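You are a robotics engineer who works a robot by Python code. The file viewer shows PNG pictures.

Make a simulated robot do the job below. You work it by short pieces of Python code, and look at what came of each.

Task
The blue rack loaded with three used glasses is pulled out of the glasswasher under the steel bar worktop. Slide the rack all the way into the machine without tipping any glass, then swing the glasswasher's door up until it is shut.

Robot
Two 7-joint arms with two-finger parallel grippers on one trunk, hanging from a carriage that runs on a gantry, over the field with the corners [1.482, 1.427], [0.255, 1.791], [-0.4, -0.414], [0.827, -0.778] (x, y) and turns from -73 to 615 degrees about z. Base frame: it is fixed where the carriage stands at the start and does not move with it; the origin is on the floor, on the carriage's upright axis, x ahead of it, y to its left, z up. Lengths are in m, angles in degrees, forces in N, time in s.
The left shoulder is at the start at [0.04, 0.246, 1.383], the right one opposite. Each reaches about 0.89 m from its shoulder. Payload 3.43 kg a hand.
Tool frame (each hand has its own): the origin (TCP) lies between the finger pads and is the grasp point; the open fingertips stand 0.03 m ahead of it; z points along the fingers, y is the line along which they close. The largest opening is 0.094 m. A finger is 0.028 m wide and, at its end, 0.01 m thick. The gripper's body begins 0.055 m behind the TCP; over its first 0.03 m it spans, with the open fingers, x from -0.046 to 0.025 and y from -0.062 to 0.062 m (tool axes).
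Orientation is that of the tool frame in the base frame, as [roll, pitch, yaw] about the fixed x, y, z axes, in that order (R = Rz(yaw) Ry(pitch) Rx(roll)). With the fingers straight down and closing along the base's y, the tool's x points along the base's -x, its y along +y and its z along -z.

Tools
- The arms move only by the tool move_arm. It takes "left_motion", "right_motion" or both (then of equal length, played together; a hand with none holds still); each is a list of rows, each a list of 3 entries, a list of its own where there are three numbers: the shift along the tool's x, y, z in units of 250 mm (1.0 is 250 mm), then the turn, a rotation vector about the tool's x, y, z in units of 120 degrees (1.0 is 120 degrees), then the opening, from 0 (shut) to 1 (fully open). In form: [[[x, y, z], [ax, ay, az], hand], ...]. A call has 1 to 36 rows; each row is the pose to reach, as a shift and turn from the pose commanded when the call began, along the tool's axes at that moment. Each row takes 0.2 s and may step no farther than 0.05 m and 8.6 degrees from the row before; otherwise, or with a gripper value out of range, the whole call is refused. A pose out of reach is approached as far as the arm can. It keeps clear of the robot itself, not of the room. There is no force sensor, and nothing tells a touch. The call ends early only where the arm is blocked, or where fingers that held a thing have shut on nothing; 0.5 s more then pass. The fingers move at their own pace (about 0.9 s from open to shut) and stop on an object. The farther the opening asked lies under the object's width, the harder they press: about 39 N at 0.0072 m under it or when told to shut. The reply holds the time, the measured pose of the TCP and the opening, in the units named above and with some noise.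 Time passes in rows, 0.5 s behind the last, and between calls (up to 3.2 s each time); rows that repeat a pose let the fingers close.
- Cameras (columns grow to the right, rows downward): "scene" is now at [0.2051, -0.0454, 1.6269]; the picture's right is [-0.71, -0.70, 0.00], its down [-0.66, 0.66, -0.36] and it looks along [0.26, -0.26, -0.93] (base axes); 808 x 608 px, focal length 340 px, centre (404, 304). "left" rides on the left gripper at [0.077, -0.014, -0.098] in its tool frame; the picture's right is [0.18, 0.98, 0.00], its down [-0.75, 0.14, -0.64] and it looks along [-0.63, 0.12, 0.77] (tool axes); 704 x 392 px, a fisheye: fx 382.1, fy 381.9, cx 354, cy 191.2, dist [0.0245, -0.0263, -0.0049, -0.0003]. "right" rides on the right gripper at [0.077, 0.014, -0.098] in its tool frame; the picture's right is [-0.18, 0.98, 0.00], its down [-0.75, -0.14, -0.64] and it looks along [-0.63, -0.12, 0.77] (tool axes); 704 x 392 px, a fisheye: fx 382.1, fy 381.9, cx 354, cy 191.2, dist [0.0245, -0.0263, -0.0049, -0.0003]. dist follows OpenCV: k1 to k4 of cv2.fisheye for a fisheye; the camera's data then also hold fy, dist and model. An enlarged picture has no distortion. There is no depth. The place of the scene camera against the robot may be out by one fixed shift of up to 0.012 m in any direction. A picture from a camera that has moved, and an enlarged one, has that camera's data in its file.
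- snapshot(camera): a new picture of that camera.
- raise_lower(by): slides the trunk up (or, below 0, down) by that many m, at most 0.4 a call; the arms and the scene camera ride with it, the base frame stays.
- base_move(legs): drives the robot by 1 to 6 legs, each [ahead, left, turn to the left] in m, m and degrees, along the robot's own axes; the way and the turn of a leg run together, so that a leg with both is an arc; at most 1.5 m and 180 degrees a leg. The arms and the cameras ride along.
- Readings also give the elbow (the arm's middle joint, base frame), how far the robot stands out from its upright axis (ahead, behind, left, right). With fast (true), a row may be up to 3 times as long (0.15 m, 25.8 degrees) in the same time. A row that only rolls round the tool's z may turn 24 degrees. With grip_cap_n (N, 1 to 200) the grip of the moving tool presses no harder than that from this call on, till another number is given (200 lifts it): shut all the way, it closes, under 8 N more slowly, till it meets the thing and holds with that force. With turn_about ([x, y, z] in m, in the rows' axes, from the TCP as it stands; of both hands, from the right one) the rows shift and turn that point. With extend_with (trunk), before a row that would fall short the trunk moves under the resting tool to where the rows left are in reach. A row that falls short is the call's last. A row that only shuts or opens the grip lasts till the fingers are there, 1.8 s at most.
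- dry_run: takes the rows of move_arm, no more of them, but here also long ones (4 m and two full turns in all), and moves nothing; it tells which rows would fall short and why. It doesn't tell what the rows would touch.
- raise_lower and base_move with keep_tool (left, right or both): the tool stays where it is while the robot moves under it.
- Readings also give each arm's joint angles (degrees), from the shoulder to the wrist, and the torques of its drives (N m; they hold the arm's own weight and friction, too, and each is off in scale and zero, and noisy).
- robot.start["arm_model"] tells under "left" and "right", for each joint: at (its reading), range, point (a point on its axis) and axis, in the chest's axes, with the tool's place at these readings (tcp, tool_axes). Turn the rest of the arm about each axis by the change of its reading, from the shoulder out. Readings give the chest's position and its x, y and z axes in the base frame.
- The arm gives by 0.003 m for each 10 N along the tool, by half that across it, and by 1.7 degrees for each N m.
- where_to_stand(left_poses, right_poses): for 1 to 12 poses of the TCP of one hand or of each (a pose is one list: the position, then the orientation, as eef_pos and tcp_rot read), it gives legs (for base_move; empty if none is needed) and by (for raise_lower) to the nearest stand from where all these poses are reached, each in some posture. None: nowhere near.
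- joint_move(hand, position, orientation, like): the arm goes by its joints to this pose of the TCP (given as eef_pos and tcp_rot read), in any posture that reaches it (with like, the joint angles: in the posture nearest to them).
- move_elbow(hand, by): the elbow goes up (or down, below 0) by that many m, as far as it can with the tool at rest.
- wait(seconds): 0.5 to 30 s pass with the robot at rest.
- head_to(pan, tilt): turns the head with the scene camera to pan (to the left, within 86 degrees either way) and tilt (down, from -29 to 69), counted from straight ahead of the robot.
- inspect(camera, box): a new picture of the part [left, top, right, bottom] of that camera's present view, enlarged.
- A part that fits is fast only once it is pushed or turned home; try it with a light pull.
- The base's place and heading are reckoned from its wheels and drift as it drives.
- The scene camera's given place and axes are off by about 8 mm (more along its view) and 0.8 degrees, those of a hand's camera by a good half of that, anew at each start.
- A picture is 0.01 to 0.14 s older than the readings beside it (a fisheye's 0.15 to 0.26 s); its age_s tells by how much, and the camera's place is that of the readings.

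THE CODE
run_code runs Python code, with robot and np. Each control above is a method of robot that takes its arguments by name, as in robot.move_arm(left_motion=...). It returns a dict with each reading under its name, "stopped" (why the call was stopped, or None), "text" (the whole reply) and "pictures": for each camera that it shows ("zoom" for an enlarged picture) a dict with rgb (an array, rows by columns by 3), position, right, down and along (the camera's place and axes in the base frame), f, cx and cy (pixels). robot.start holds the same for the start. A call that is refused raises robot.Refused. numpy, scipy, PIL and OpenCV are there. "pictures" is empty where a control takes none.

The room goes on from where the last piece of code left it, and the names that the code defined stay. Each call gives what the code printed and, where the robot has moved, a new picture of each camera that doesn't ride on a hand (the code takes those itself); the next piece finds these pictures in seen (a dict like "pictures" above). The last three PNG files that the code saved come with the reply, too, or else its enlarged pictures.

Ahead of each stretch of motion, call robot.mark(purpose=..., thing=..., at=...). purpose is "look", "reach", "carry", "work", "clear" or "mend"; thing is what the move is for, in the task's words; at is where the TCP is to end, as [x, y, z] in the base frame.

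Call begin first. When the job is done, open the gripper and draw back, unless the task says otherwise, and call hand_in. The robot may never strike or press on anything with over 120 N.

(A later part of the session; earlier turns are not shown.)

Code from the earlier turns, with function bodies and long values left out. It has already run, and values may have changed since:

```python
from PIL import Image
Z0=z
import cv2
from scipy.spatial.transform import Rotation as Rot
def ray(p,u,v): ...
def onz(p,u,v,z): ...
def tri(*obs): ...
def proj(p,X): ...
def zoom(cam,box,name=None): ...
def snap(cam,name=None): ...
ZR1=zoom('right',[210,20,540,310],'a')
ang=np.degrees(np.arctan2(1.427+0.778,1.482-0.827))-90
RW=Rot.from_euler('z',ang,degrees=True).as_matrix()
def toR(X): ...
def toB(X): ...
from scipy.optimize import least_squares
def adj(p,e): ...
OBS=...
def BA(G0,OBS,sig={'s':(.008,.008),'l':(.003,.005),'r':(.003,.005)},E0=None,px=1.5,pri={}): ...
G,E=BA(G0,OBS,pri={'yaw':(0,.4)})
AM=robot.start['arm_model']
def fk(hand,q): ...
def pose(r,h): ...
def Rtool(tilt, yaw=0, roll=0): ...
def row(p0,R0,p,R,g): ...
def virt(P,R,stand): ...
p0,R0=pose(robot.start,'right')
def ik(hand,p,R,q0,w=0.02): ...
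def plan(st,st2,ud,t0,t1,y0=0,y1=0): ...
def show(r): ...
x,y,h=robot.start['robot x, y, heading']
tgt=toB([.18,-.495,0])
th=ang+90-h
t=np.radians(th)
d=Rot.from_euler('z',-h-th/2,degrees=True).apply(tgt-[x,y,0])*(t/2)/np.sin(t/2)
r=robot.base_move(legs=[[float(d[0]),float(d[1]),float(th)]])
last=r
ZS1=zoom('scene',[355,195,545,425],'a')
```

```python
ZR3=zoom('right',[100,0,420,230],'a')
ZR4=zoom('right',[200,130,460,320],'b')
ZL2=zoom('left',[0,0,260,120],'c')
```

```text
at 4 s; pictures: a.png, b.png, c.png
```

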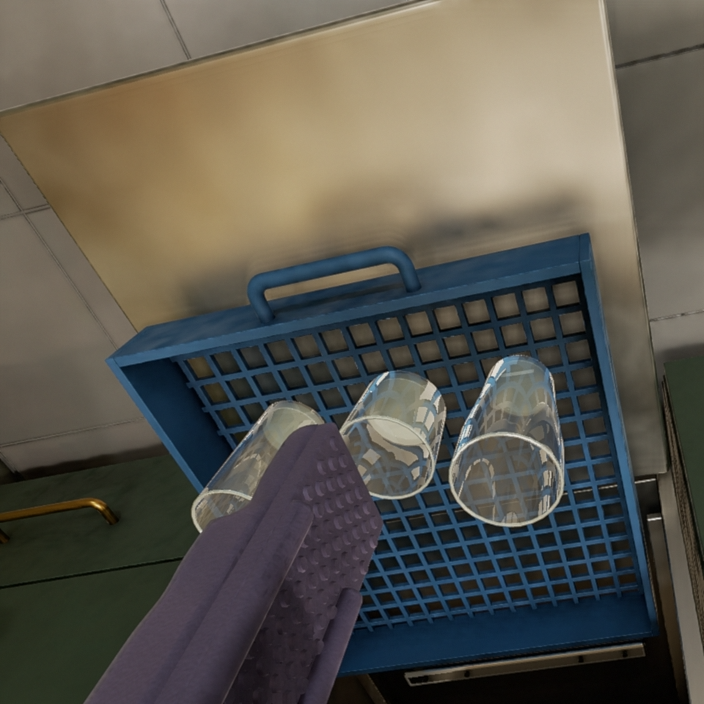

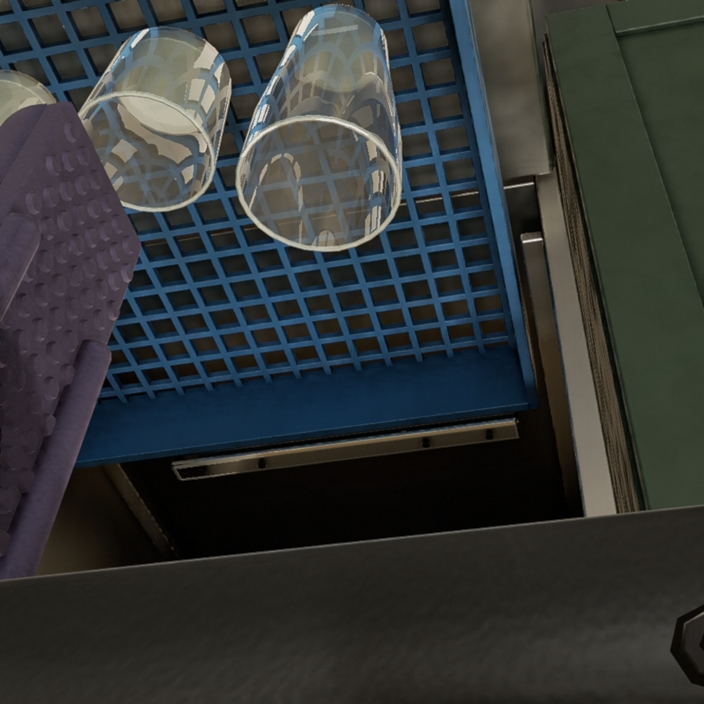

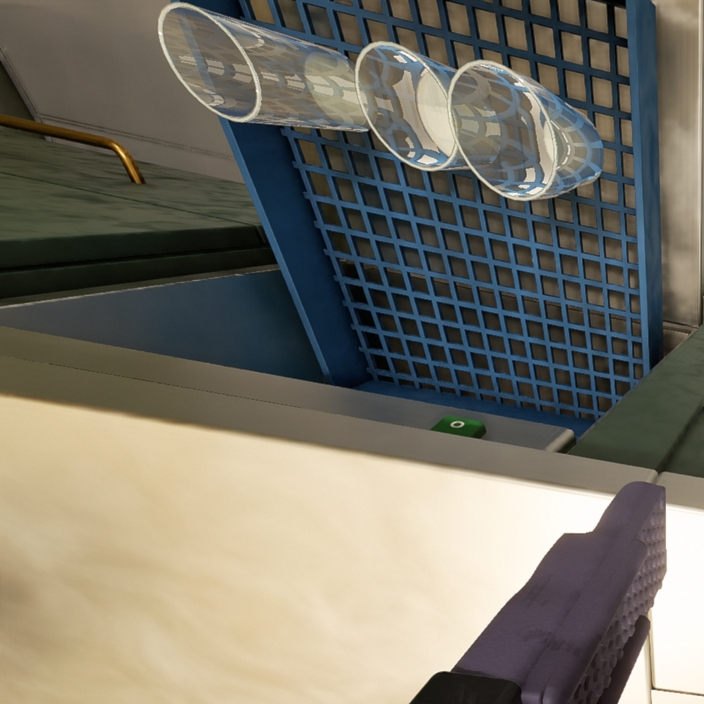

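```python
def old(o):
    a,b,c=o[4].split(',')
    return o[:4]+(f'({a})+ou-oy*({b}),({b})+ov+oy*({a}),{c}',)
OBS0=[old(o) for o in OBS]
OBS1=[('s',ZS1,425,586,'d0,dv,dz'),('s',ZS1,361,466,'r0,rv,rz'),('r',ZR3,106,360,'r1,rv,rz'),('r',ZR3,146,327,'r1,rv,rb'),('r',ZR3,593,258,'r0,rv,rz'),('r',ZR3,589,233,'r0,rv,rb'),('r',ZR3,659,635,'r0,rv2,rz'),('r',ZR4,538,408,'r0,rv2,rz'),
('r',ZR3,667,471,'d0,hv,dz'),('s',ZS1,209,373,'d0,hv,dz'),('r',ZR3,257,285,'h1,hbv,hz'),('r',ZR3,398,256,'h0,hbv,hz'),
('r',ZR3,507,479,'g1u,g1v,g1z'),('s',ZS1,346,349,'g1u,g1v,g1z'),('l',ZL2,502,130,'g1u,g1v,g1z'),
('r',ZR3,384,457,'g2u,g2v,g2z'),('s',ZS1,399,308,'g2u,g2v,g2z'),('l',ZL2,406,106,'g2u,g2v,g2z'),
('s',ZS1,459,238,'g3u,g3v,g3z'),('l',ZL2,209,62,'g3u,g3v,g3z'),
('r',ZR3,326,267,'(h0+h1)/2+hx,hcv,hz'),('s',ZS1,662,487,'t1u,t1v,0'),('s',ZS1,178,488,'t1u-2*T,t1v+2*T,0'),('s',ZS1,507,166,'t1u+T,t1v+2*T,0')]
OBS0+=[old(o) for o in [('s',Z0,356,369,'g1u,g1v,g1z'),('r',ZR1,378,413,'g1u,g1v,g1z'),('s',Z0,308,295,'g2u,g2v,g2z'),('r',ZR1,351,463,'g2u,g2v,g2z'),('s',Z0,255,182,'g3u,g3v,g3z'),('r',ZR1,337,592,'g3u,g3v,g3z')]]
G1=dict(G);G1.update(ou=0,ov=0,oy=0,g1u=.5,g1v=-.11,g1z=.52,g2u=.61,g2v=-.11,g2z=.46,g3u=.73,g3v=-.11,g3z=.52,hx=0,hcv=-.243)
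PRI={'yaw':(0,1),'ou':(0,.02),'ov':(0,.02),'oy':(0,.02)}
G,E=BA(G1,OBS0+OBS1,pri=PRI)
def plane(p,cam,u,v,ax,val):
    o,d=ray(adj(p,E[cam]),u,v);Rw=Rot.from_euler('z',ang+G['yaw'],degrees=True).as_matrix();o=Rw.T@o;d=Rw.T@d
    return o+d*(val-o[ax])/d[ax]
for v in [.02,.03,.05]: print('button',plane(ZL2,'l',457,424,1,v),'panel corner',plane(ZL2,'l',570,430,1,v),plane(ZL2,'l',0,328,1,v))
print('cab',plane(ZS1,'s',218,421,2,.1),plane(ZR4,'r',548,13,2,.1))
```

```text
{'d0': (0.3906, 0.0029), 'd1': (0.8561, 0.0046), 'dv': (-0.3794, 0.0031), 'dz': (0.3342, 0.0041), 'hv': (0.0509, 0.0036), 'r0': (0.4281, 0.0028), 'r1': (0.8179, 0.0043), 'rv': (-0.2162, 0.0028), 'rz': (0.4319, 0.0035), 'rb': (0.3683, 0.0041), 'rv2': (0.1961, 0.0043), 'h0': (0.567, 0.0033), 'h1': (0.6812, 0.0037), 'hbv': (-0.2422, 0.0028), 'hz': (0.4169, 0.0037), 't1u': (0.8514, 0.0038), 't1v': (-0.5867, 0.0033), 'T': (0.3052, 0.0011), 'wv': (-0.0151, 0.0035), 'wz': (0.9058, 0.0072), 'wa': (0.4321, 0.0036), 'wb': (0.5546, 0.0072), 'wc': (1.5013, 0.018), 'wd': (0.292, 0.0032), 'we': (-0.0306, 0.0046), 'fa': (0.3613, 0.0034), 'fb': (0.4837, 0.0036), 'fc': (1.3823, 0.0077), 'yaw': (-0.3976, 0.2039), 'ou': (-0.0029, 0.003), 'ov': (0.0046, 0.0035), 'oy': (0.0021, 0.0019), 'g1u': (0.5125, 0.0031), 'g1v': (-0.1024, 0.0029), 'g1z': (0.5242, 0.0034), 'g2u': (0.6227, 0.0036), 'g2v': (-0.1023, 0.003), 'g2z': (0.4612, 0.0038), 'g3u': (0.7315, 0.0044), 'g3v': (-0.1014, 0.003), 'g3z': (0.5199, 0.0039), 'hx': (-0.0009, 0.0014), 'hcv': (-0.2451, 0.003)}
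{'s': array([ 0.0065, -0.0094, -0.0081, -0.0124, -0.0202, -0.0047]), 'l': array([ 0.0006, -0.0009,  0.0001,  0.0064, -0.0029, -0.0079]), 'r': array([ 0.0008, -0.0004,  0.0017,  0.0086, -0.0023,  0.0095])}
res [[-1.0, -0.2], [0.5, -0.4], [0.5, -0.3], [-0.5, -2.8], [-0.9, 1.6], [-0.7, 0.1], [-0.4, 0.1], [-0.5, 0.1], [-1.8, -0.7], [0.0, -1.7], [-1.3, -1.3], [-0.3, -0.7], [-1.3, -0.6], [-1.7, -0.7], [-0.2, -0.4], [-0.3, -1.0], [-1.4, -1.3], [-0.3, -0.9], [-0.4, 0.4], [-0.3, -1.4], [-0.0, 1.8], [0.7, -0.3], [-4.0, 0.8], [-0.2, 0.9], [-0.1, -0.0], [-0.2, -0.0], [-0.4, -0.0], [0.0, -1.3], [-0.7, -0.1], [1.0, 0.2], [0.2, -0.1], [0.1, -0.1], [-0.5, 0.3], [-0.9, -0.6], [-1.1, 0.1], [-0.3, -1.2], [-0.7, 0.2], [-0.3, 1.6], [0.5, -0.1], [1.5, -0.1], [2.3, 2.8], [0.3, -0.1], [0.4, 0.5], [-1.4, 0.8], [0.3, 0.4], [0.5, 0.6], [1.2, 0.7], [1.6, 2.0], [2.8, -1.1], [-0.5, 0.9], [0.5, -0.4], [1.2, 0.6], [2.8, 0.1], [0.9, 0.8], [1.3, 0.5], [2.5, 0.0], [0.9, 0.6], [1.8, 0.9], [-0.6, 0.2], [-0.0, -0.0], [0.3, 1.0], [1.0, -0.2], [2.1, 0.3]]
button [0.423  0.02   0.8176] panel corner [0.3709 0.02   0.7987] [0.6568 0.02   0.7999]
button [0.4372 0.03   0.7957] panel corner [0.3812 0.03   0.7754] [0.6886 0.03   0.7767]
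button [0.4656 0.05   0.752 ] panel corner [0.4017 0.05   0.7289] [0.7522 0.05   0.7304]
cab [0.3648 0.0415 0.1   ] [0.3684 0.0352 0.1   ]
at 4 s; pictures: none, as the robot has not moved
```

```python
from scipy.spatial.transform import Slerp
def ease(t): return t*t*(3-2*t)
def rposeR(r,h):
    p,R=pose(r,h);return RW.T@p,RW.T@R
def line(p0,R0,p1,R1,n,e=ease):
    s=Slerp([0,1],Rot.from_matrix([R0,R1]))
    return [(np.array(p0)+(np.array(p1)-np.array(p0))*e((i+1)/n),s(e((i+1)/n)).as_matrix()) for i in range(n)]
def rows(cur,W,g): return [row(cur[0],cur[1],np.array(p),R,g) for p,R in W]
cl=rposeR(last,'left');cr=rposeR(last,'right')
WL=line(*cl,(.05,-.2,.88),cl[1],8)
WR=line(*cr,(.624,-.305,.825),Rtool(27),8)
print(robot.dry_run(left_motion=rows(cl,WL,1),right_motion=rows(cr,WR,0))['text'])
up=np.array([0,0,.4])
W2=[(np.array([.624,v,.42])+up,Rtool(27)) for v in [-.25,-.1,0,.08]]
print(robot.dry_run(right_motion=rows(cr,WR+W2,0))['text'])
for ud in [.44,.62,.8]:
  for dz,t0,t1 in [(-.5,90,90),(-.5,80,90),(-.5,70,80),(-.45,75,85),(-.4,65,85)]:
    W3=[(np.array(w[0])-[0,0,w[2][3]],w[1]) for w in plan((0,0,0,-.4),(0,0,0,dz),ud,t0,t1)[3:]]
    print(ud,dz,t0,t1,robot.dry_run(right_motion=rows(cr,WR+W2+W3,0))['text'][:140])
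```

```text
every row is in reach
every row is in reach
0.44 -0.5 90 90 right hand would fall short: row 19, 20, 21 (row 19: joint 4, 5 at its end (1 is at the shoulder); short by 0.056 m and 0.0 degrees; another
0.44 -0.5 80 90 right hand would fall short: row 19, 20, 21 (row 19: joint 4, 5 at its end (1 is at the shoulder); short by 0.079 m and 1.0 degrees; another
0.44 -0.5 70 80 right hand would fall short: row 18, 19, 20, 21 (row 18: joint 4, 5 at its end (1 is at the shoulder); short by 0.023 m and 0.0 degrees; ano
0.44 -0.45 75 85 right hand would fall short: row 19, 20 (row 19: joint 4, 5 at its end (1 is at the shoulder); short by 0.012 m and 0.0 degrees; another pos
0.44 -0.4 65 85 every row is in reach
0.62 -0.5 90 90 every row is in reach
0.62 -0.5 80 90 every row is in reach
0.62 -0.5 70 80 every row is in reach
0.62 -0.45 75 85 every row is in reach
0.62 -0.4 65 85 every row is in reach
0.8 -0.5 90 90 right hand would fall short: row 14, 15 (row 14: the arm is stretched; short by 0.017 m and 4.0 degrees; another posture of the arm reaches 
0.8 -0.5 80 90 every row is in reach
0.8 -0.5 70 80 every row is in reach
0.8 -0.45 75 85 right hand would fall short: row 14, 15 (row 14: the arm is stretched; short by 0.018 m and 2.0 degrees; another posture of the arm reaches 
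0.8 -0.4 65 85 right hand would fall short: row 14, 15 (row 14: the arm is stretched; short by 0.031 m and 2.0 degrees; another posture of the arm reaches
at 4 s; pictures: scene
```

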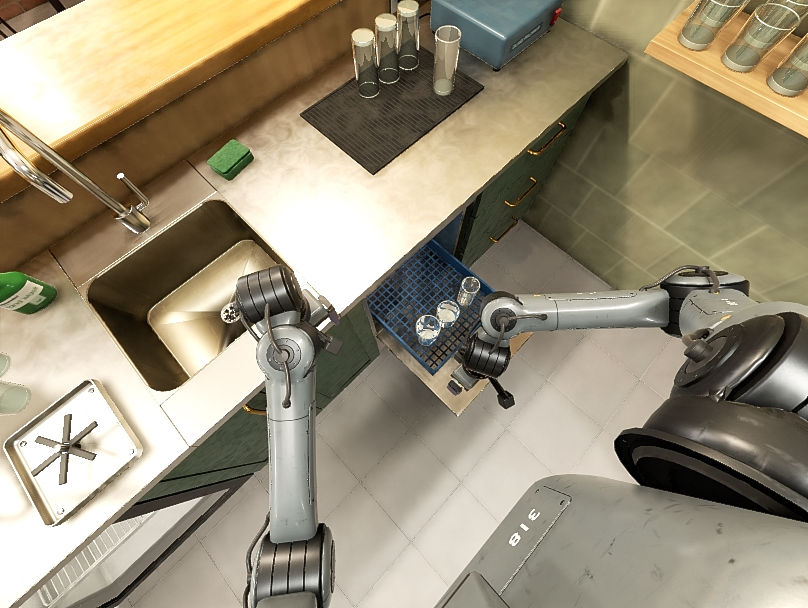

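```python
def L(X): return [round(float(a),4) for a in toB(X)]
robot.mark(purpose='reach',thing='blue rack',at=L([.624,-.305,.425]))
r=robot.move_arm(left_motion=rows(cl,WL,1),right_motion=rows(cr,WR,0))
show(r)
assert r['stopped'] is None and toR(r['left_eef_pos'])[1]<-.18 and abs(toR(r['right_eef_pos'])[1]+.305)<.01
PR2=snap('right','a')
r=robot.raise_lower(by=-.4);show(r);last=r
PR3=snap('right','b')
```

```text
stopped None
clock 5.9
robot x, y, heading [0.0239, -0.5233, 73.2]
chest position [0.0227, -0.5248, 1.3837]
trunk travel left (down, up) [-0.536, 0.245]
right_joint angles [-38.9, 82.3, -41.2, 111.2, 18.7, -22.8, 75.5]
right_joint torques [0.92, 12.01, 2.81, 3.43, 0.89, 0.03, -0.1]
right_grip_width 0.0
left room [ 0.0521 -0.2016  0.8802] rot [-179.9, 0.1, -107.1] elbow [-0.133  -0.5088  1.0559]
right room [ 0.6245 -0.3047  0.8246] rot [179.9, 27.0, -106.2] elbow [ 0.7502 -0.4843  1.3173]
stopped None
clock 11.1
robot x, y, heading [0.0239, -0.5234, 73.2]
chest position [0.0226, -0.5249, 0.9819]
trunk travel left (down, up) [-0.136, 0.645]
right_joint angles [-38.3, 82.6, -42.1, 111.4, 18.9, -23.0, 75.7]
right_joint torques [1.49, 12.01, 2.78, 3.08, 0.87, 0.2, -0.09]
right_grip_width 0.0
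left room [ 0.053  -0.2017  0.4807] rot [-180.0, 0.0, -107.2] elbow [-0.1364 -0.5085  0.6536]
right room [ 0.6248 -0.3041  0.4244] rot [179.9, 26.9, -106.3] elbow [ 0.7479 -0.4863  0.9198]
at 11 s; pictures: scene, a.png, b.png
```

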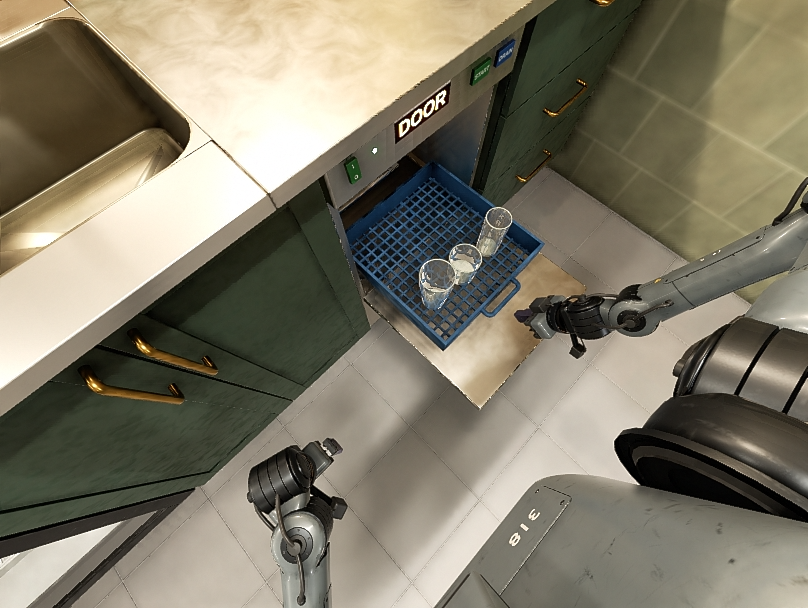

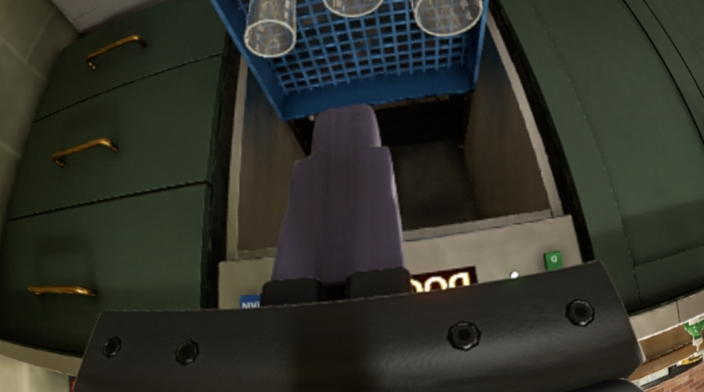

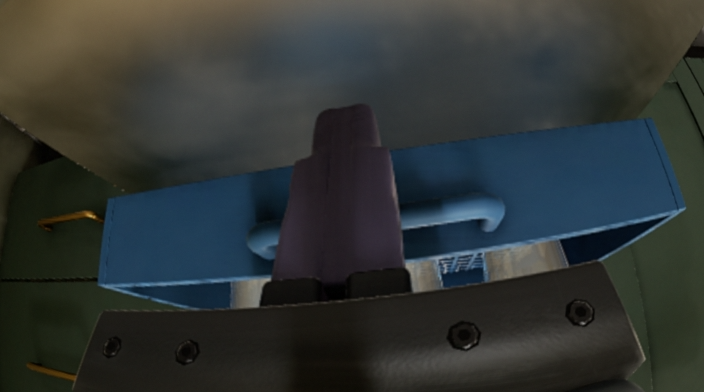

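```python
S2=seen['scene']
ZS2=zoom('scene',[320,130,610,420],'a')
ZS3=zoom('scene',[310,20,550,230],'b')
im=PR2['rgb'].astype(float)/255
im=(im**0.55*255).astype(np.uint8)[0:330,200:600]
Image.fromarray(im).resize((1200,990),Image.BICUBIC).save('c.png')
```

```text
at 11 s; pictures: a.png, b.png, c.png
```

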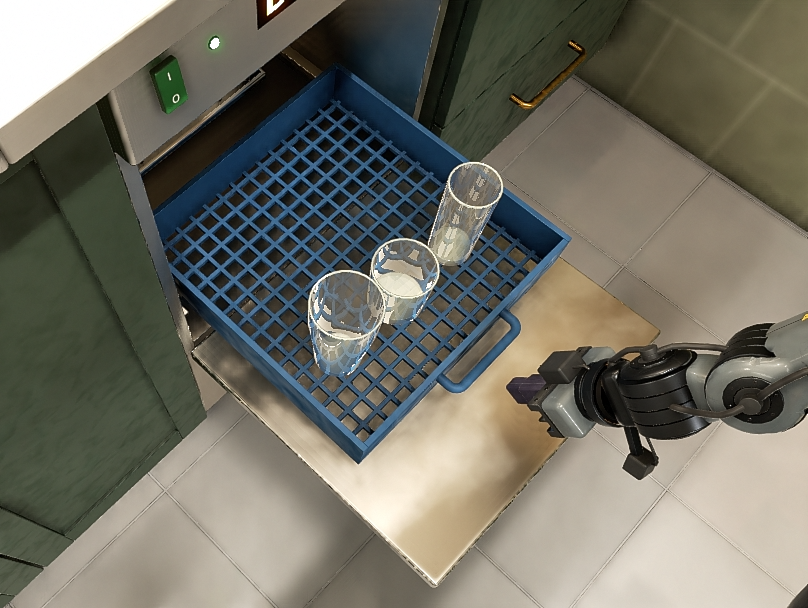

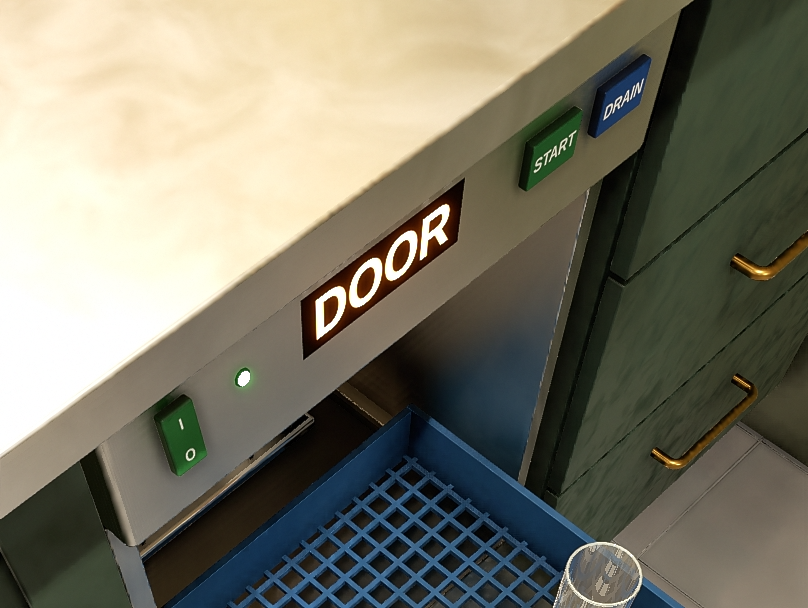

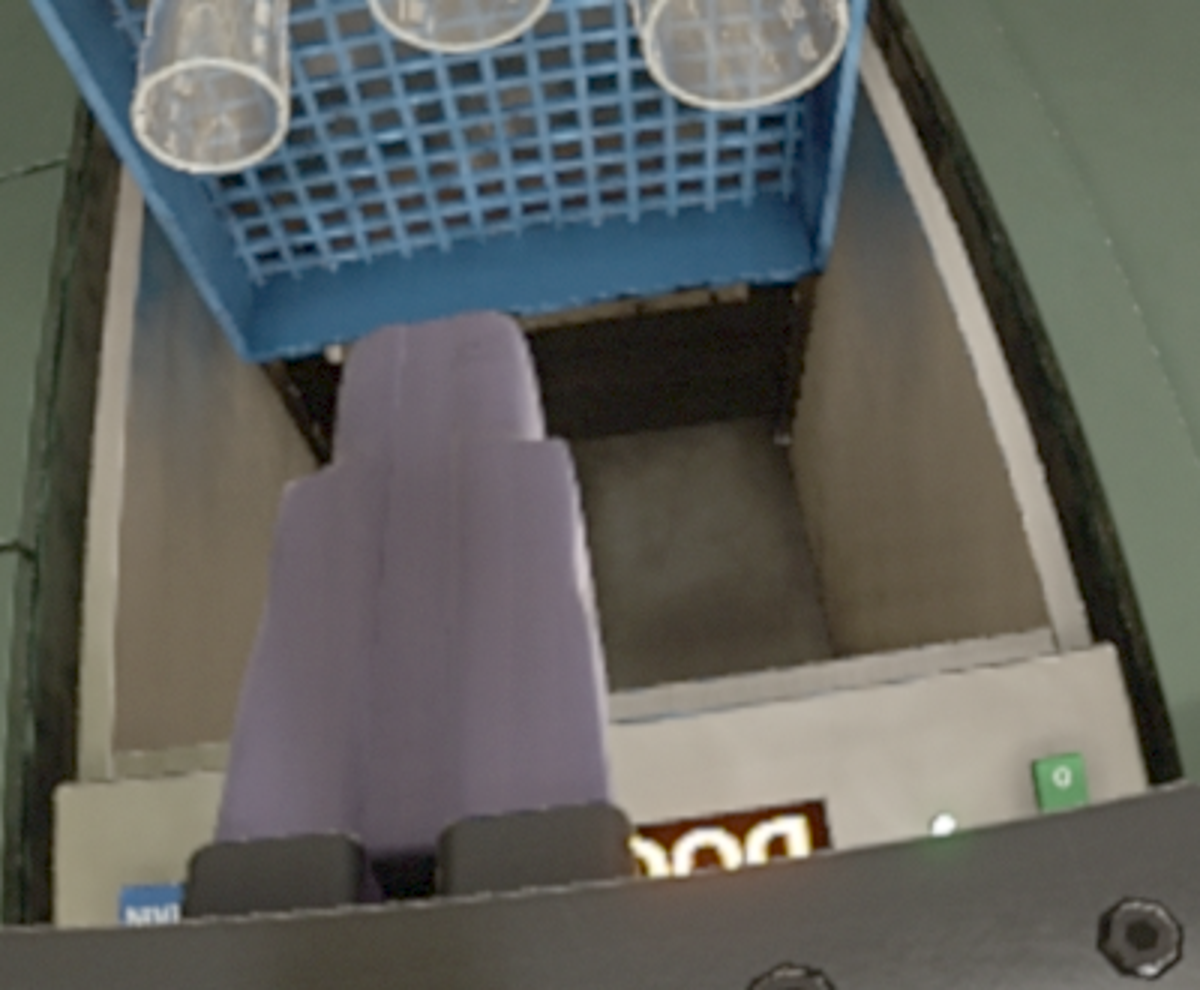

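```python
def c3(x,y): return (200+(x+.5)/3-.5,(y+.5)/3-.5)
OBS2=[('s',ZS2,436,588,'d0,dv,dz'),('s',ZS2,661,331,'d1,dv,dz'),('s',ZS2,191,353,'d0,hv,dz'),('s',ZS2,363,451,'r0,rv,rz'),('s',ZS2,358,464,'r0,rv,rb'),('s',ZS2,571,238,'r1,rv,rz'),('s',ZS2,337,63,'r1,rv2,rz'),
('s',ZS2,346,303,'g1u,g1v,g1z'),('s',ZS2,405,268,'g2u,g2v,g2z'),('s',ZS2,475,185,'g3u,g3v,g3z'),('s',ZS2,488,358,'(h0+h1)/2+hx2,hcv,hz'),
('r',PR3,98,286,'r1,rv,rz'),('r',PR3,107,199,'r1,rv,rb'),('r',PR3,686,209,'r0,rv,rz'),('r',PR3,651,118,'r0,rv,rb'),('r',PR3,430,213,'.6+hx3,hcv,hz'),
('r',PR2,*c3(243,363),'r1,rv2,rz'),('r',PR2,*c3(826,272),'r0,rv2,rz'),('r',PR2,*c3(210,115),'g3u,g3v,g3z'),
('r',PR2,*c3(1115,643),'p0,pv,pz'),('r',PR2,*c3(55,783),'p1,pv,pz'),('s',ZS3,131,547,'p0,pv,pz'),('s',ZS3,643,146,'p1,pv,pz'),('l',ZL2,572,429,'p0,pv,pz'),
('r',PR2,*c3(1062,776),'bu,bv,bz'),('s',ZS3,190,454,'bu,bv,bz'),('l',ZL2,457,424,'bu,bv,bz'),
('r',PR2,*c3(1050,627),'i0,fv,iz'),('r',PR2,*c3(113,752),'d0+d1-i0,fv,iz'),('s',ZS3,585,200,'d0+d1-i0,fv,ia'),('s',ZS3,519,480,'d0+d1-i0,fv,ib'),('r',PR2,*c3(870,95),'i0,fv,ic'),
('r',PR2,*c3(832,650),'i0,bk,ka'),('r',PR2,*c3(790,455),'i0,bk,kb'),('s',ZS2,667,489,'t1u,t1v,0'),('s',ZS2,165,490,'t1u-2*T,t1v+2*T,0')]
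G2=dict(G);G2.update(hx2=0,hx3=0,p0=.39,p1=.856,pv=.03,pz=.77,bu=.44,bv=.02,bz=.8,i0=.41,fv=.05,iz=.75,ia=.7,ib=.45,ic=.45,bk=.55,ka=.6,kb=.38)
G,E=BA(G2,OBS0+OBS1+OBS2,pri=PRI)
```

```text
{'d0': (0.3902, 0.0024), 'd1': (0.8545, 0.0028), 'dv': (-0.3783, 0.0025), 'dz': (0.335, 0.0024), 'hv': (0.0498, 0.0024), 'r0': (0.4278, 0.0023), 'r1': (0.8167, 0.0026), 'rv': (-0.2157, 0.0022), 'rz': (0.4319, 0.0017), 'rb': (0.3669, 0.0019), 'rv2': (0.1944, 0.0026), 'h0': (0.5656, 0.0025), 'h1': (0.6799, 0.0025), 'hbv': (-0.2416, 0.0023), 'hz': (0.4174, 0.0018), 't1u': (0.8504, 0.0028), 't1v': (-0.5848, 0.0024), 'T': (0.304, 0.0007), 'wv': (-0.0168, 0.0025), 'wz': (0.902, 0.0047), 'wa': (0.4331, 0.0028), 'wb': (0.5582, 0.0048), 'wc': (1.5001, 0.0117), 'wd': (0.2894, 0.0027), 'we': (-0.0296, 0.0035), 'fa': (0.3627, 0.003), 'fb': (0.4849, 0.0032), 'fc': (1.3847, 0.0065), 'yaw': (-0.2181, 0.1536), 'ou': (-0.0019, 0.0023), 'ov': (0.0034, 0.0026), 'oy': (0.0022, 0.0016), 'g1u': (0.5111, 0.0025), 'g1v': (-0.1027, 0.0022), 'g1z': (0.5246, 0.0026), 'g2u': (0.6206, 0.0027), 'g2v': (-0.1027, 0.0023), 'g2z': (0.4624, 0.0028), 'g3u': (0.73, 0.0027), 'g3v': (-0.1021, 0.0023), 'g3z': (0.5195, 0.0022), 'hx': (-0.0011, 0.0013), 'hcv': (-0.2442, 0.0024), 'hx2': (-0.0011, 0.0021), 'hx3': (-0.004, 0.0024), 'p0': (0.3905, 0.0023), 'p1': (0.858, 0.0033), 'pv': (0.0406, 0.0022), 'pz': (0.7501, 0.0021), 'bu': (0.4337, 0.0024), 'bv': (0.0272, 0.0022), 'bz': (0.8025, 0.0022), 'i0': (0.4066, 0.0031), 'fv': (0.0635, 0.0032), 'iz': (0.7294, 0.0022), 'ia': (0.7092, 0.003), 'ib': (0.4066, 0.0045), 'ic': (0.4027, 0.0047), 'bk': (0.5525, 0.018), 'ka': (0.571, 0.0072), 'kb': (0.3744, 0.0105)}
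{'s': array([ 0.0118, -0.0024,  0.001 , -0.0076, -0.0246, -0.0058]), 'l': array([-0.0005, -0.    , -0.    ,  0.0059,  0.0003, -0.0078]), 'r': array([ 0.0022, -0.0013,  0.0047,  0.0063, -0.0028,  0.0051])}
res [[-1.5, -0.6], [0.7, -0.7], [0.2, -0.3], [-0.6, -3.3], [-0.8, 1.5], [-1.7, -0.5], [-0.5, -0.1], [-0.3, -0.5], [-2.2, -1.0], [-0.2, -1.7], [-1.6, -1.0], [-0.2, -1.5], [-1.8, -0.2], [-2.4, -1.2], [-0.2, -0.5], [-0.5, -1.5], [-1.7, -1.5], [-0.4, -1.2], [-0.3, 0.9], [-0.5, -0.8], [0.1, 1.8], [0.8, -0.0], [-3.6, 1.1], [-0.3, 1.9], [0.5, 0.0], [0.3, 0.0], [0.1, 0.0], [0.3, -1.4], [-0.9, -0.2], [1.3, 0.2], [0.0, -0.0], [0.1, -0.1], [-0.4, 0.2], [-1.5, -1.0], [-1.7, 0.3], [-0.6, -1.4], [-1.1, 0.2], [-1.1, 0.9], [-0.3, -0.2], [1.7, 0.3], [2.0, 2.6], [0.0, -0.0], [0.9, -0.1], [-1.6, 1.2], [0.2, 0.1], [0.4, 0.5], [0.9, 0.5], [1.8, 1.9], [2.3, -0.9], [-0.8, 1.2], [0.7, -0.0], [1.2, 1.1], [2.1, -0.3], [1.2, 0.9], [1.5, 0.8], [2.1, -0.3], [1.1, 0.6], [1.7, 0.2], [-0.3, 0.1], [0.1, 0.5], [1.7, 1.3], [1.4, 0.5], [2.6, 0.5], [-0.7, -1.2], [0.4, 0.6], [1.4, -1.0], [0.3, -0.4], [0.3, -0.4], [0.9, -0.0], [0.1, -1.0], [0.7, 1.2], [0.5, 0.5], [0.1, 0.3], [0.5, 0.5], [-0.0, 0.4], [0.9, 0.7], [0.2, -1.2], [0.6, 0.0], [-0.0, -0.3], [0.1, 0.6], [-0.3, 0.5], [1.0, 0.2], [-0.4, 0.2], [-0.6, 1.7], [1.1, 0.8], [-0.6, -0.1], [0.5, 0.7], [0.2, -0.6], [-0.5, 0.6], [-0.8, 0.3], [0.5, -0.8], [0.2, 0.7], [-0.0, -0.0], [0.1, 0.0], [-0.7, 0.3], [0.2, -0.1], [-0.3, 0.1], [0.4, 0.5], [0.5, -0.1]]
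at 11 s; pictures: none, as the robot has not moved
```

```python
cr=rposeR(last,'right')
steps=np.array([5,10,12,11,10,12,16,20,24,26,26,26,26,26,26,24,20,16,12,8,4],float)
vs=cr[0][1]+np.cumsum(steps)/steps.sum()*(0.054-cr[0][1])
Rp=Rtool(27)
W=[]
for i,v in enumerate(vs):
    k=ease(min(1,(i+1)/3))
    W.append((np.array([cr[0][0]*(1-k)+k*(.6225+.0038*v),v,cr[0][2]*(1-k)+k*.411]),Rp))
rw=rows(cr,W,0)
t=robot.dry_run(right_motion=rw)['text'];print(t);assert 'every row' in t
robot.mark(purpose='work',thing='blue rack',at=L(W[-1][0]))
r=robot.move_arm(right_motion=rw);show(r);last=r;cmd=W[-1];print(cmd[0])
PR4=snap('right','a');ZS4=zoom('scene',[320,90,560,330],'b')
```

```text
every row is in reach
stopped None
clock 15.6
robot x, y, heading [0.0238, -0.5233, 73.2]
chest position [0.0223, -0.5252, 0.9819]
trunk travel left (down, up) [-0.136, 0.645]
right_joint angles [22.9, 43.6, -35.7, 62.4, -35.2, -25.2, 63.0]
right_joint torques [15.62, 11.26, 7.93, 5.69, 1.23, 0.4, -0.01]
right_grip_width 0.0
left room [ 0.0528 -0.2022  0.4802] rot [-180.0, 0.0, -107.2] elbow [-0.1364 -0.5085  0.6536]
right room [0.6225 0.0519 0.4114] rot [179.9, 26.8, -106.8] elbow [ 0.6395 -0.3373  0.7551]
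[0.6227 0.054  0.411 ]
at 16 s; pictures: scene, a.png, b.png
```

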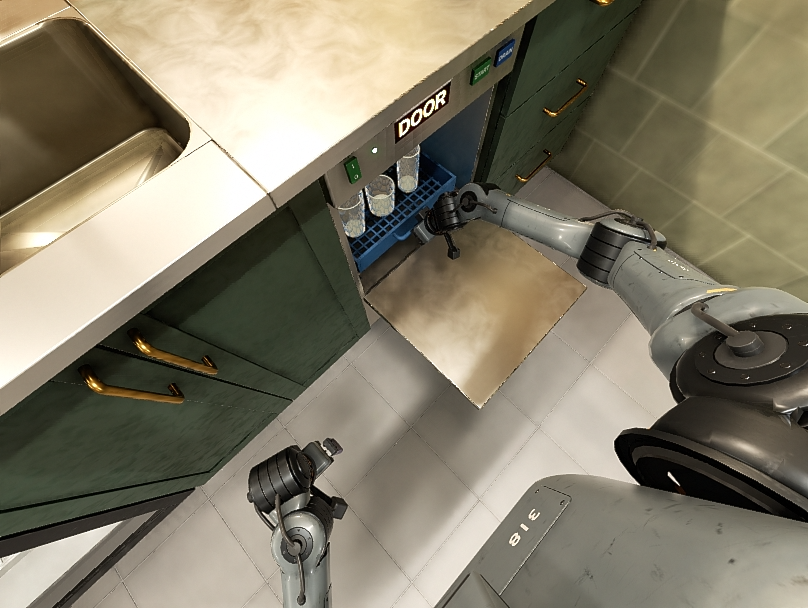

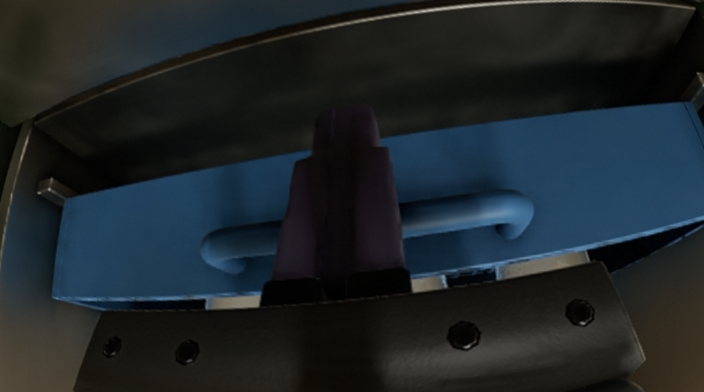

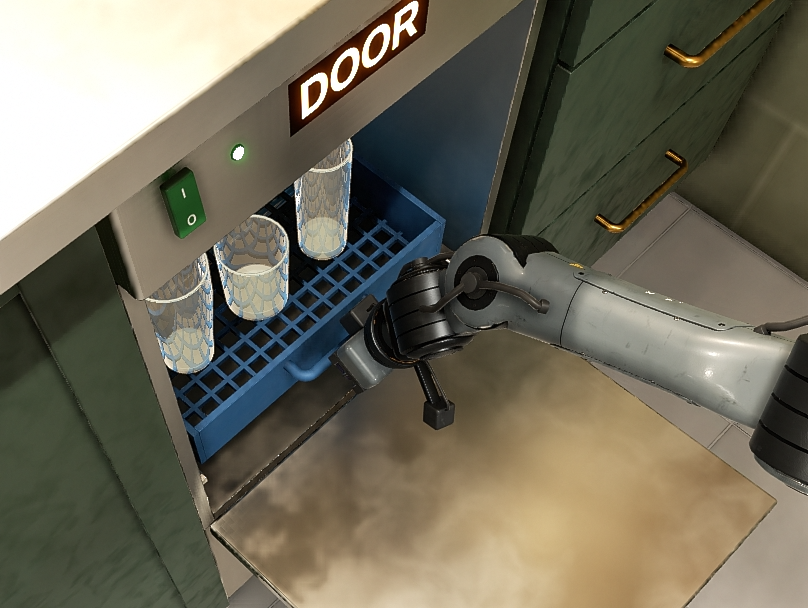

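```python
def rackv(P,uv): return plane(P,'r',*uv,0,G['r1'])
print('before',rackv(PR4,(65,199)),rackv(PR4,(52,297)))
def jac(r):
    q=np.array(r['right_joint angles']);C=np.array(r['chest axes']).T
    J=np.array([(fk('right',q+np.eye(7)[i]*.01)[0]-fk('right',q)[0])/np.radians(.01) for i in range(7)]).T
    return RW.T@C@J
def dF(r,r0): return np.linalg.lstsq(jac(r).T,np.array(r['right_joint torques'])-r0['right_joint torques'],rcond=None)[0]
def nudge(d,n=2):
    global cmd,last
    W=[(cmd[0]+np.array(d)*(i+1)/n,cmd[1]) for i in range(n)]
    r=robot.move_arm(right_motion=rows(cmd,W,0));cmd=W[-1]
    print(r['stopped'],'cmd',cmd[0],'meas',toR(r['right_eef_pos']),r['right_tcp_rot'],r['right_joint torques'],'dF',dF(r,last));last=r
robot.mark(purpose='work',thing='blue rack',at=L(cmd[0]+[0,.01,0]))
nudge([0,.01,0])
PR5=snap('right','a')
```

```text
before [0.8167 0.1004 0.3666] [0.8167 0.1007 0.4316]
None cmd [0.6227 0.064  0.411 ] meas [0.6216 0.0624 0.4108] [179.9, 26.9, -106.9] [16.63, 11.86, 7.72, 5.24, 1.21, 0.32, -0.07] dF [ 0.9912  1.3524 -0.4548]
at 17 s; pictures: scene, a.png
```

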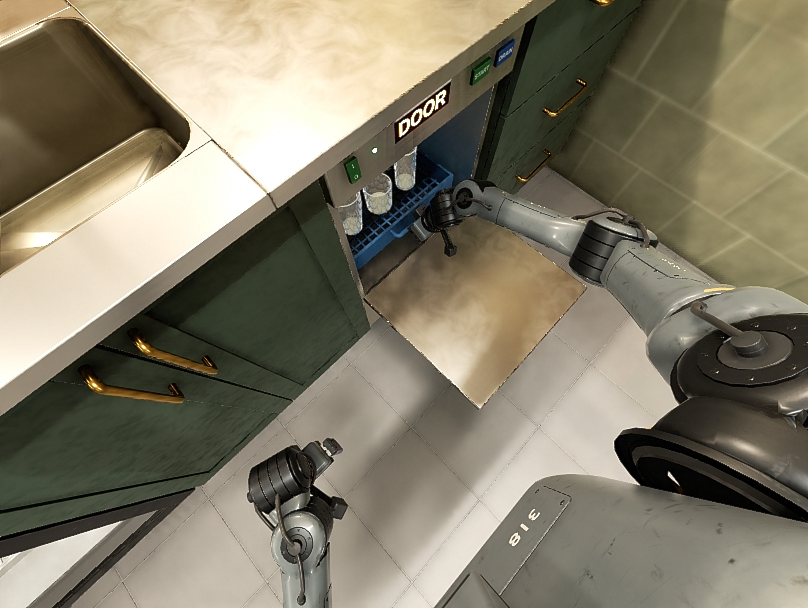

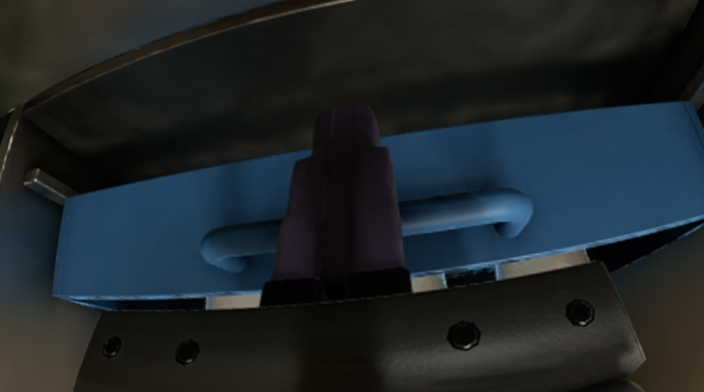

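```python
ref=last
robot.mark(purpose='work',thing='blue rack',at=L(cmd[0]+[0,.02,0]))
for i in range(4):
    nudge([0,.01,0])
    lag=cmd[0][1]-toR(last['right_eef_pos'])[1]
    if dF(last,ref)[1]>10 or lag>.0045: break
PR5=snap('right','a');ZS5=zoom('scene',[320,90,560,330],'b')
```

```text
None cmd [0.6227 0.074  0.411 ] meas [0.624  0.0672 0.4102] [179.9, 26.5, -106.7] [19.78, 11.49, 9.2, 6.13, 2.83, 0.72, -0.01] dF [ 0.9128  7.5461 -1.9402]
at 17 s; pictures: scene, a.png, b.png
```

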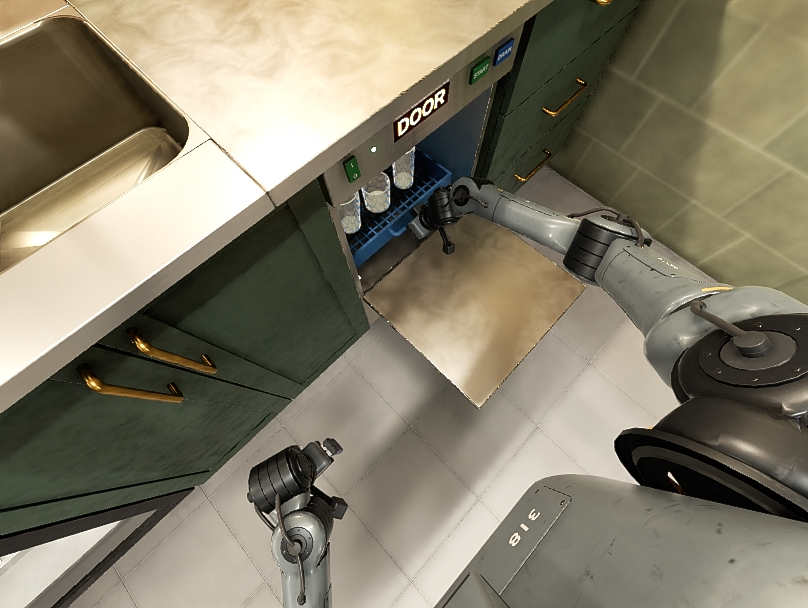

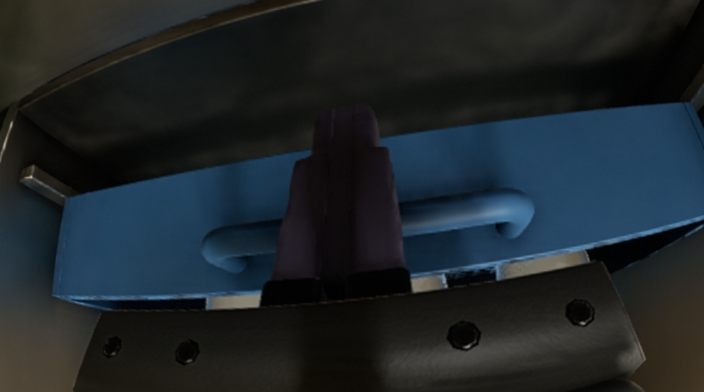

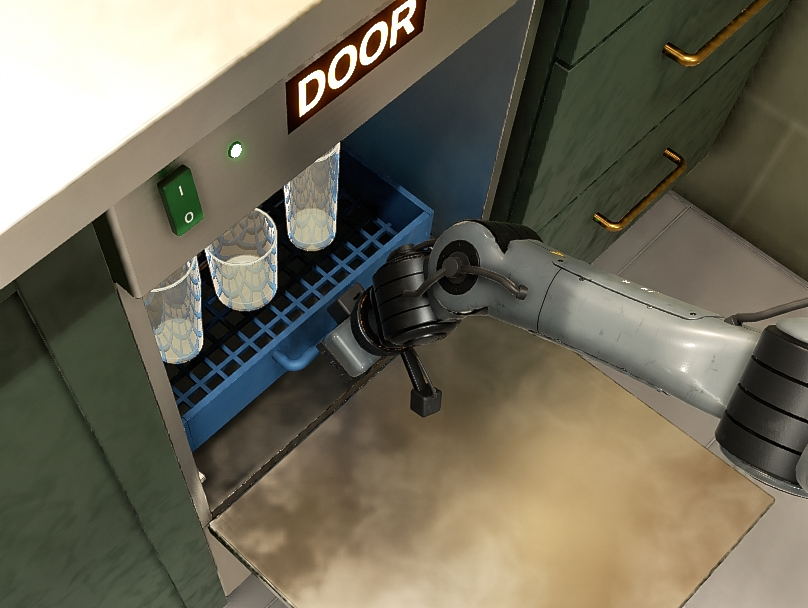

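```python
robot.mark(purpose='work',thing='blue rack',at=L(cmd[0]+[0,.008,0]))
nudge([0,.008,0])
PR6=snap('right','a');show(last)
Image.fromarray(np.hstack([cv2.resize(P['rgb'][100:310,0:160],None,fx=4,fy=4,interpolation=cv2.INTER_CUBIC) for P in (PR5,PR6)])).save('b.png')
```

```text
None cmd [0.6227 0.082  0.411 ] meas [0.6227 0.0684 0.4088] [-179.9, 26.5, -106.4] [22.44, 9.98, 9.91, 6.85, 4.12, 1.21, 0.01] dF [ 0.1328  8.6304 -4.3889]
stopped None
clock 18.1
robot x, y, heading [0.0238, -0.5235, 73.1]
chest position [0.0198, -0.5272, 0.9826]
trunk travel left (down, up) [-0.136, 0.645]
right_joint angles [27.5, 40.7, -36.5, 56.0, -36.1, -24.4, 60.2]
right_joint torques [22.44, 9.98, 9.91, 6.85, 4.12, 1.21, 0.01]
right_grip_width 0.0
left room [ 0.0524 -0.2074  0.4793] rot [-179.9, -0.1, -107.2] elbow [-0.1344 -0.5094  0.6528]
right room [0.6227 0.0684 0.4088] rot [-179.9, 26.5, -106.4] elbow [ 0.6279 -0.3138  0.7529]
at 18 s; pictures: scene, a.png, b.png
```

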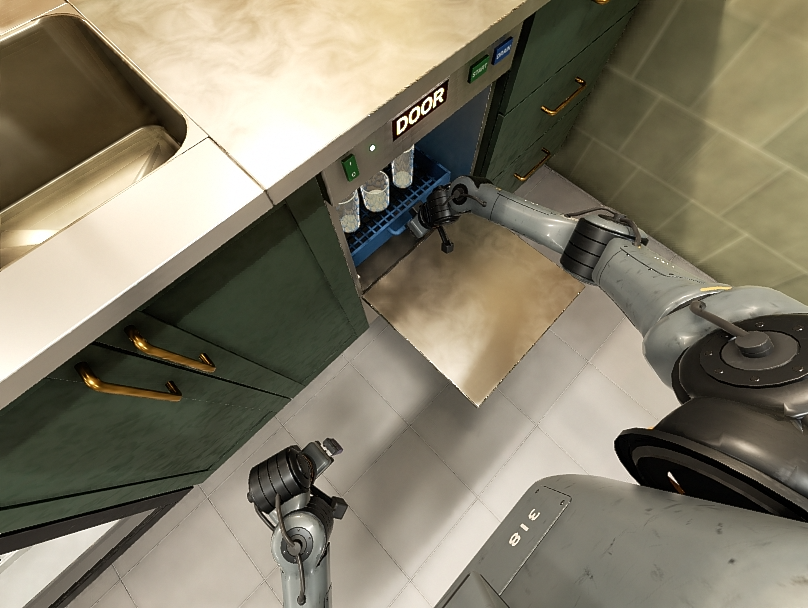

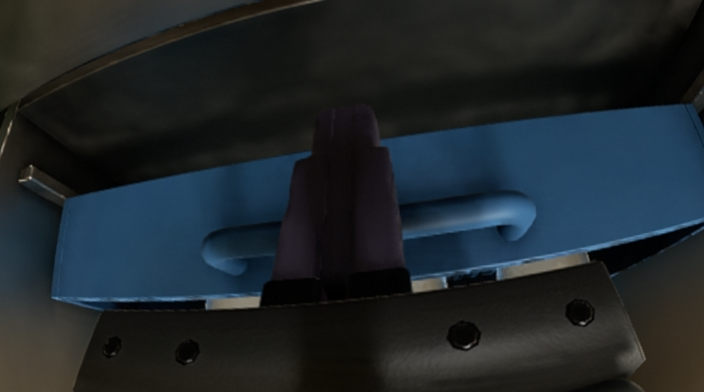

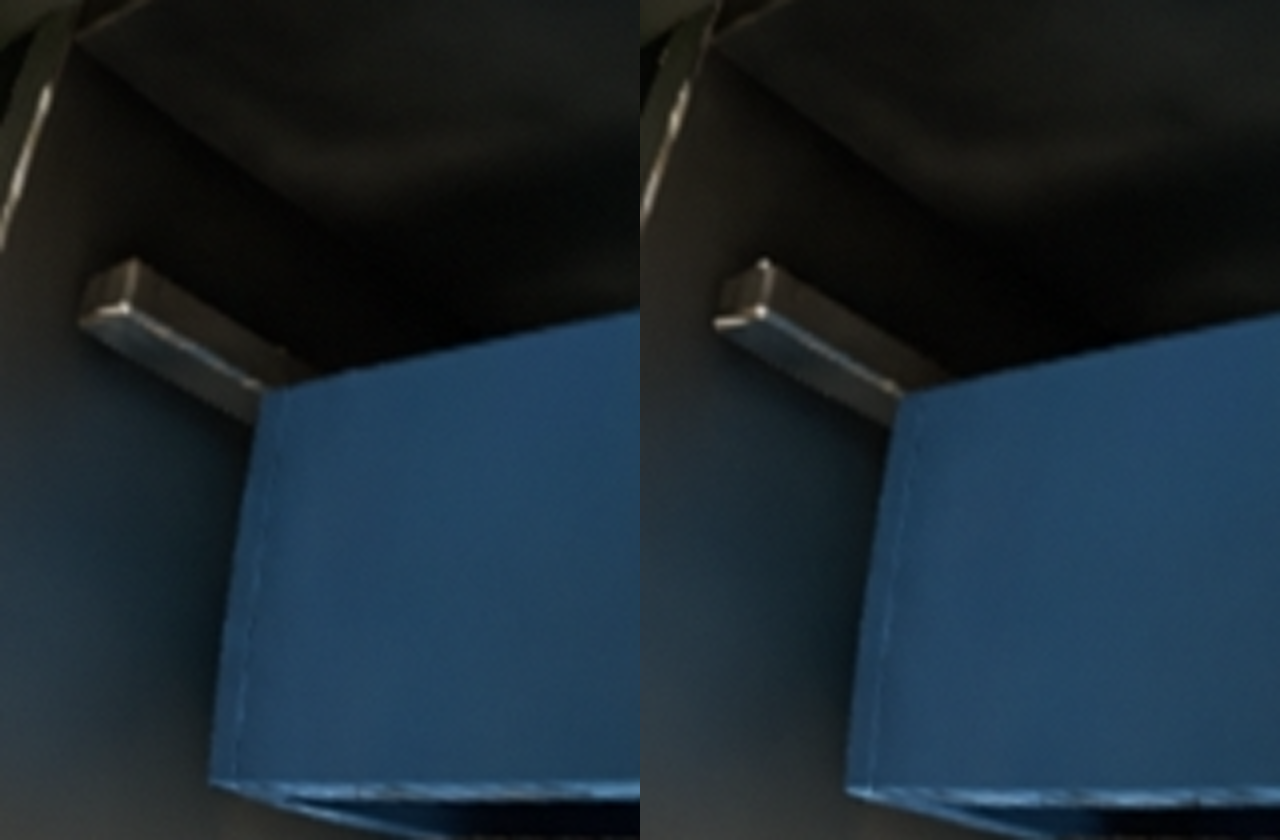

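```python
n=18
W=line(*cmd,(.62,-.45,.385),Rtool(78),n)
W=[(p+[0,0,.05*np.sin(np.pi*ease((i+1)/n)**1.6)],R) for i,(p,R) in enumerate(W)]
rw=rows(cmd,W,0)
W3=[(np.array(w[0])-[0,0,w[2][3]],w[1]) for w in plan((0,0,0,0),(0,0,0,-.1),.62,78,90)[4:]]
t=robot.dry_run(right_motion=rows(cmd,W+W3,0))['text'];print(t);assert 'every row' in t
robot.mark(purpose='reach',thing="glasswasher's door",at=L([.62,-.45,.285]))
r=robot.move_arm(right_motion=rw);show(r)
assert r['stopped'] is None and toR(r['right_eef_pos'])[1]<-.44
PR7=snap('right','a');ZS6=zoom('scene',[320,90,560,330],'b')
r=robot.raise_lower(by=-.1);show(r);last=r
PR8=snap('right','c')
```

```text
every row is in reach
stopped None
clock 22.4
robot x, y, heading [0.0239, -0.5234, 73.2]
chest position [0.0223, -0.5243, 0.9825]
trunk travel left (down, up) [-0.136, 0.645]
right_joint angles [-43.7, 25.3, -25.4, 50.4, 69.2, 52.9, 71.4]
right_joint torques [-9.76, 6.63, 1.63, -0.01, 1.67, 0.4, -0.01]
right_grip_width 0.0
left room [ 0.053  -0.1999  0.4798] rot [180.0, 0.0, -107.2] elbow [-0.1335 -0.5112  0.6514]
right room [ 0.6188 -0.4515  0.3852] rot [-179.6, 78.0, -106.4] elbow [ 0.5478 -0.6546  0.7382]
stopped None
clock 24.1
robot x, y, heading [0.0239, -0.5234, 73.2]
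chest position [0.0237, -0.5244, 0.8831]
trunk travel left (down, up) [-0.036, 0.745]
right_joint angles [-43.9, 25.5, -25.7, 50.8, 69.3, 52.6, 71.3]
right_joint torques [-9.74, 6.22, 1.63, 0.22, 1.64, 0.43, -0.02]
right_grip_width 0.0
left room [ 0.0527 -0.2017  0.3806] rot [180.0, 0.0, -107.2] elbow [-0.1312 -0.5069  0.5515]
right room [ 0.6199 -0.4514  0.2856] rot [-179.2, 78.0, -106.1] elbow [ 0.548  -0.655   0.6417]
at 24 s; pictures: scene, a.png, b.png, c.png
```

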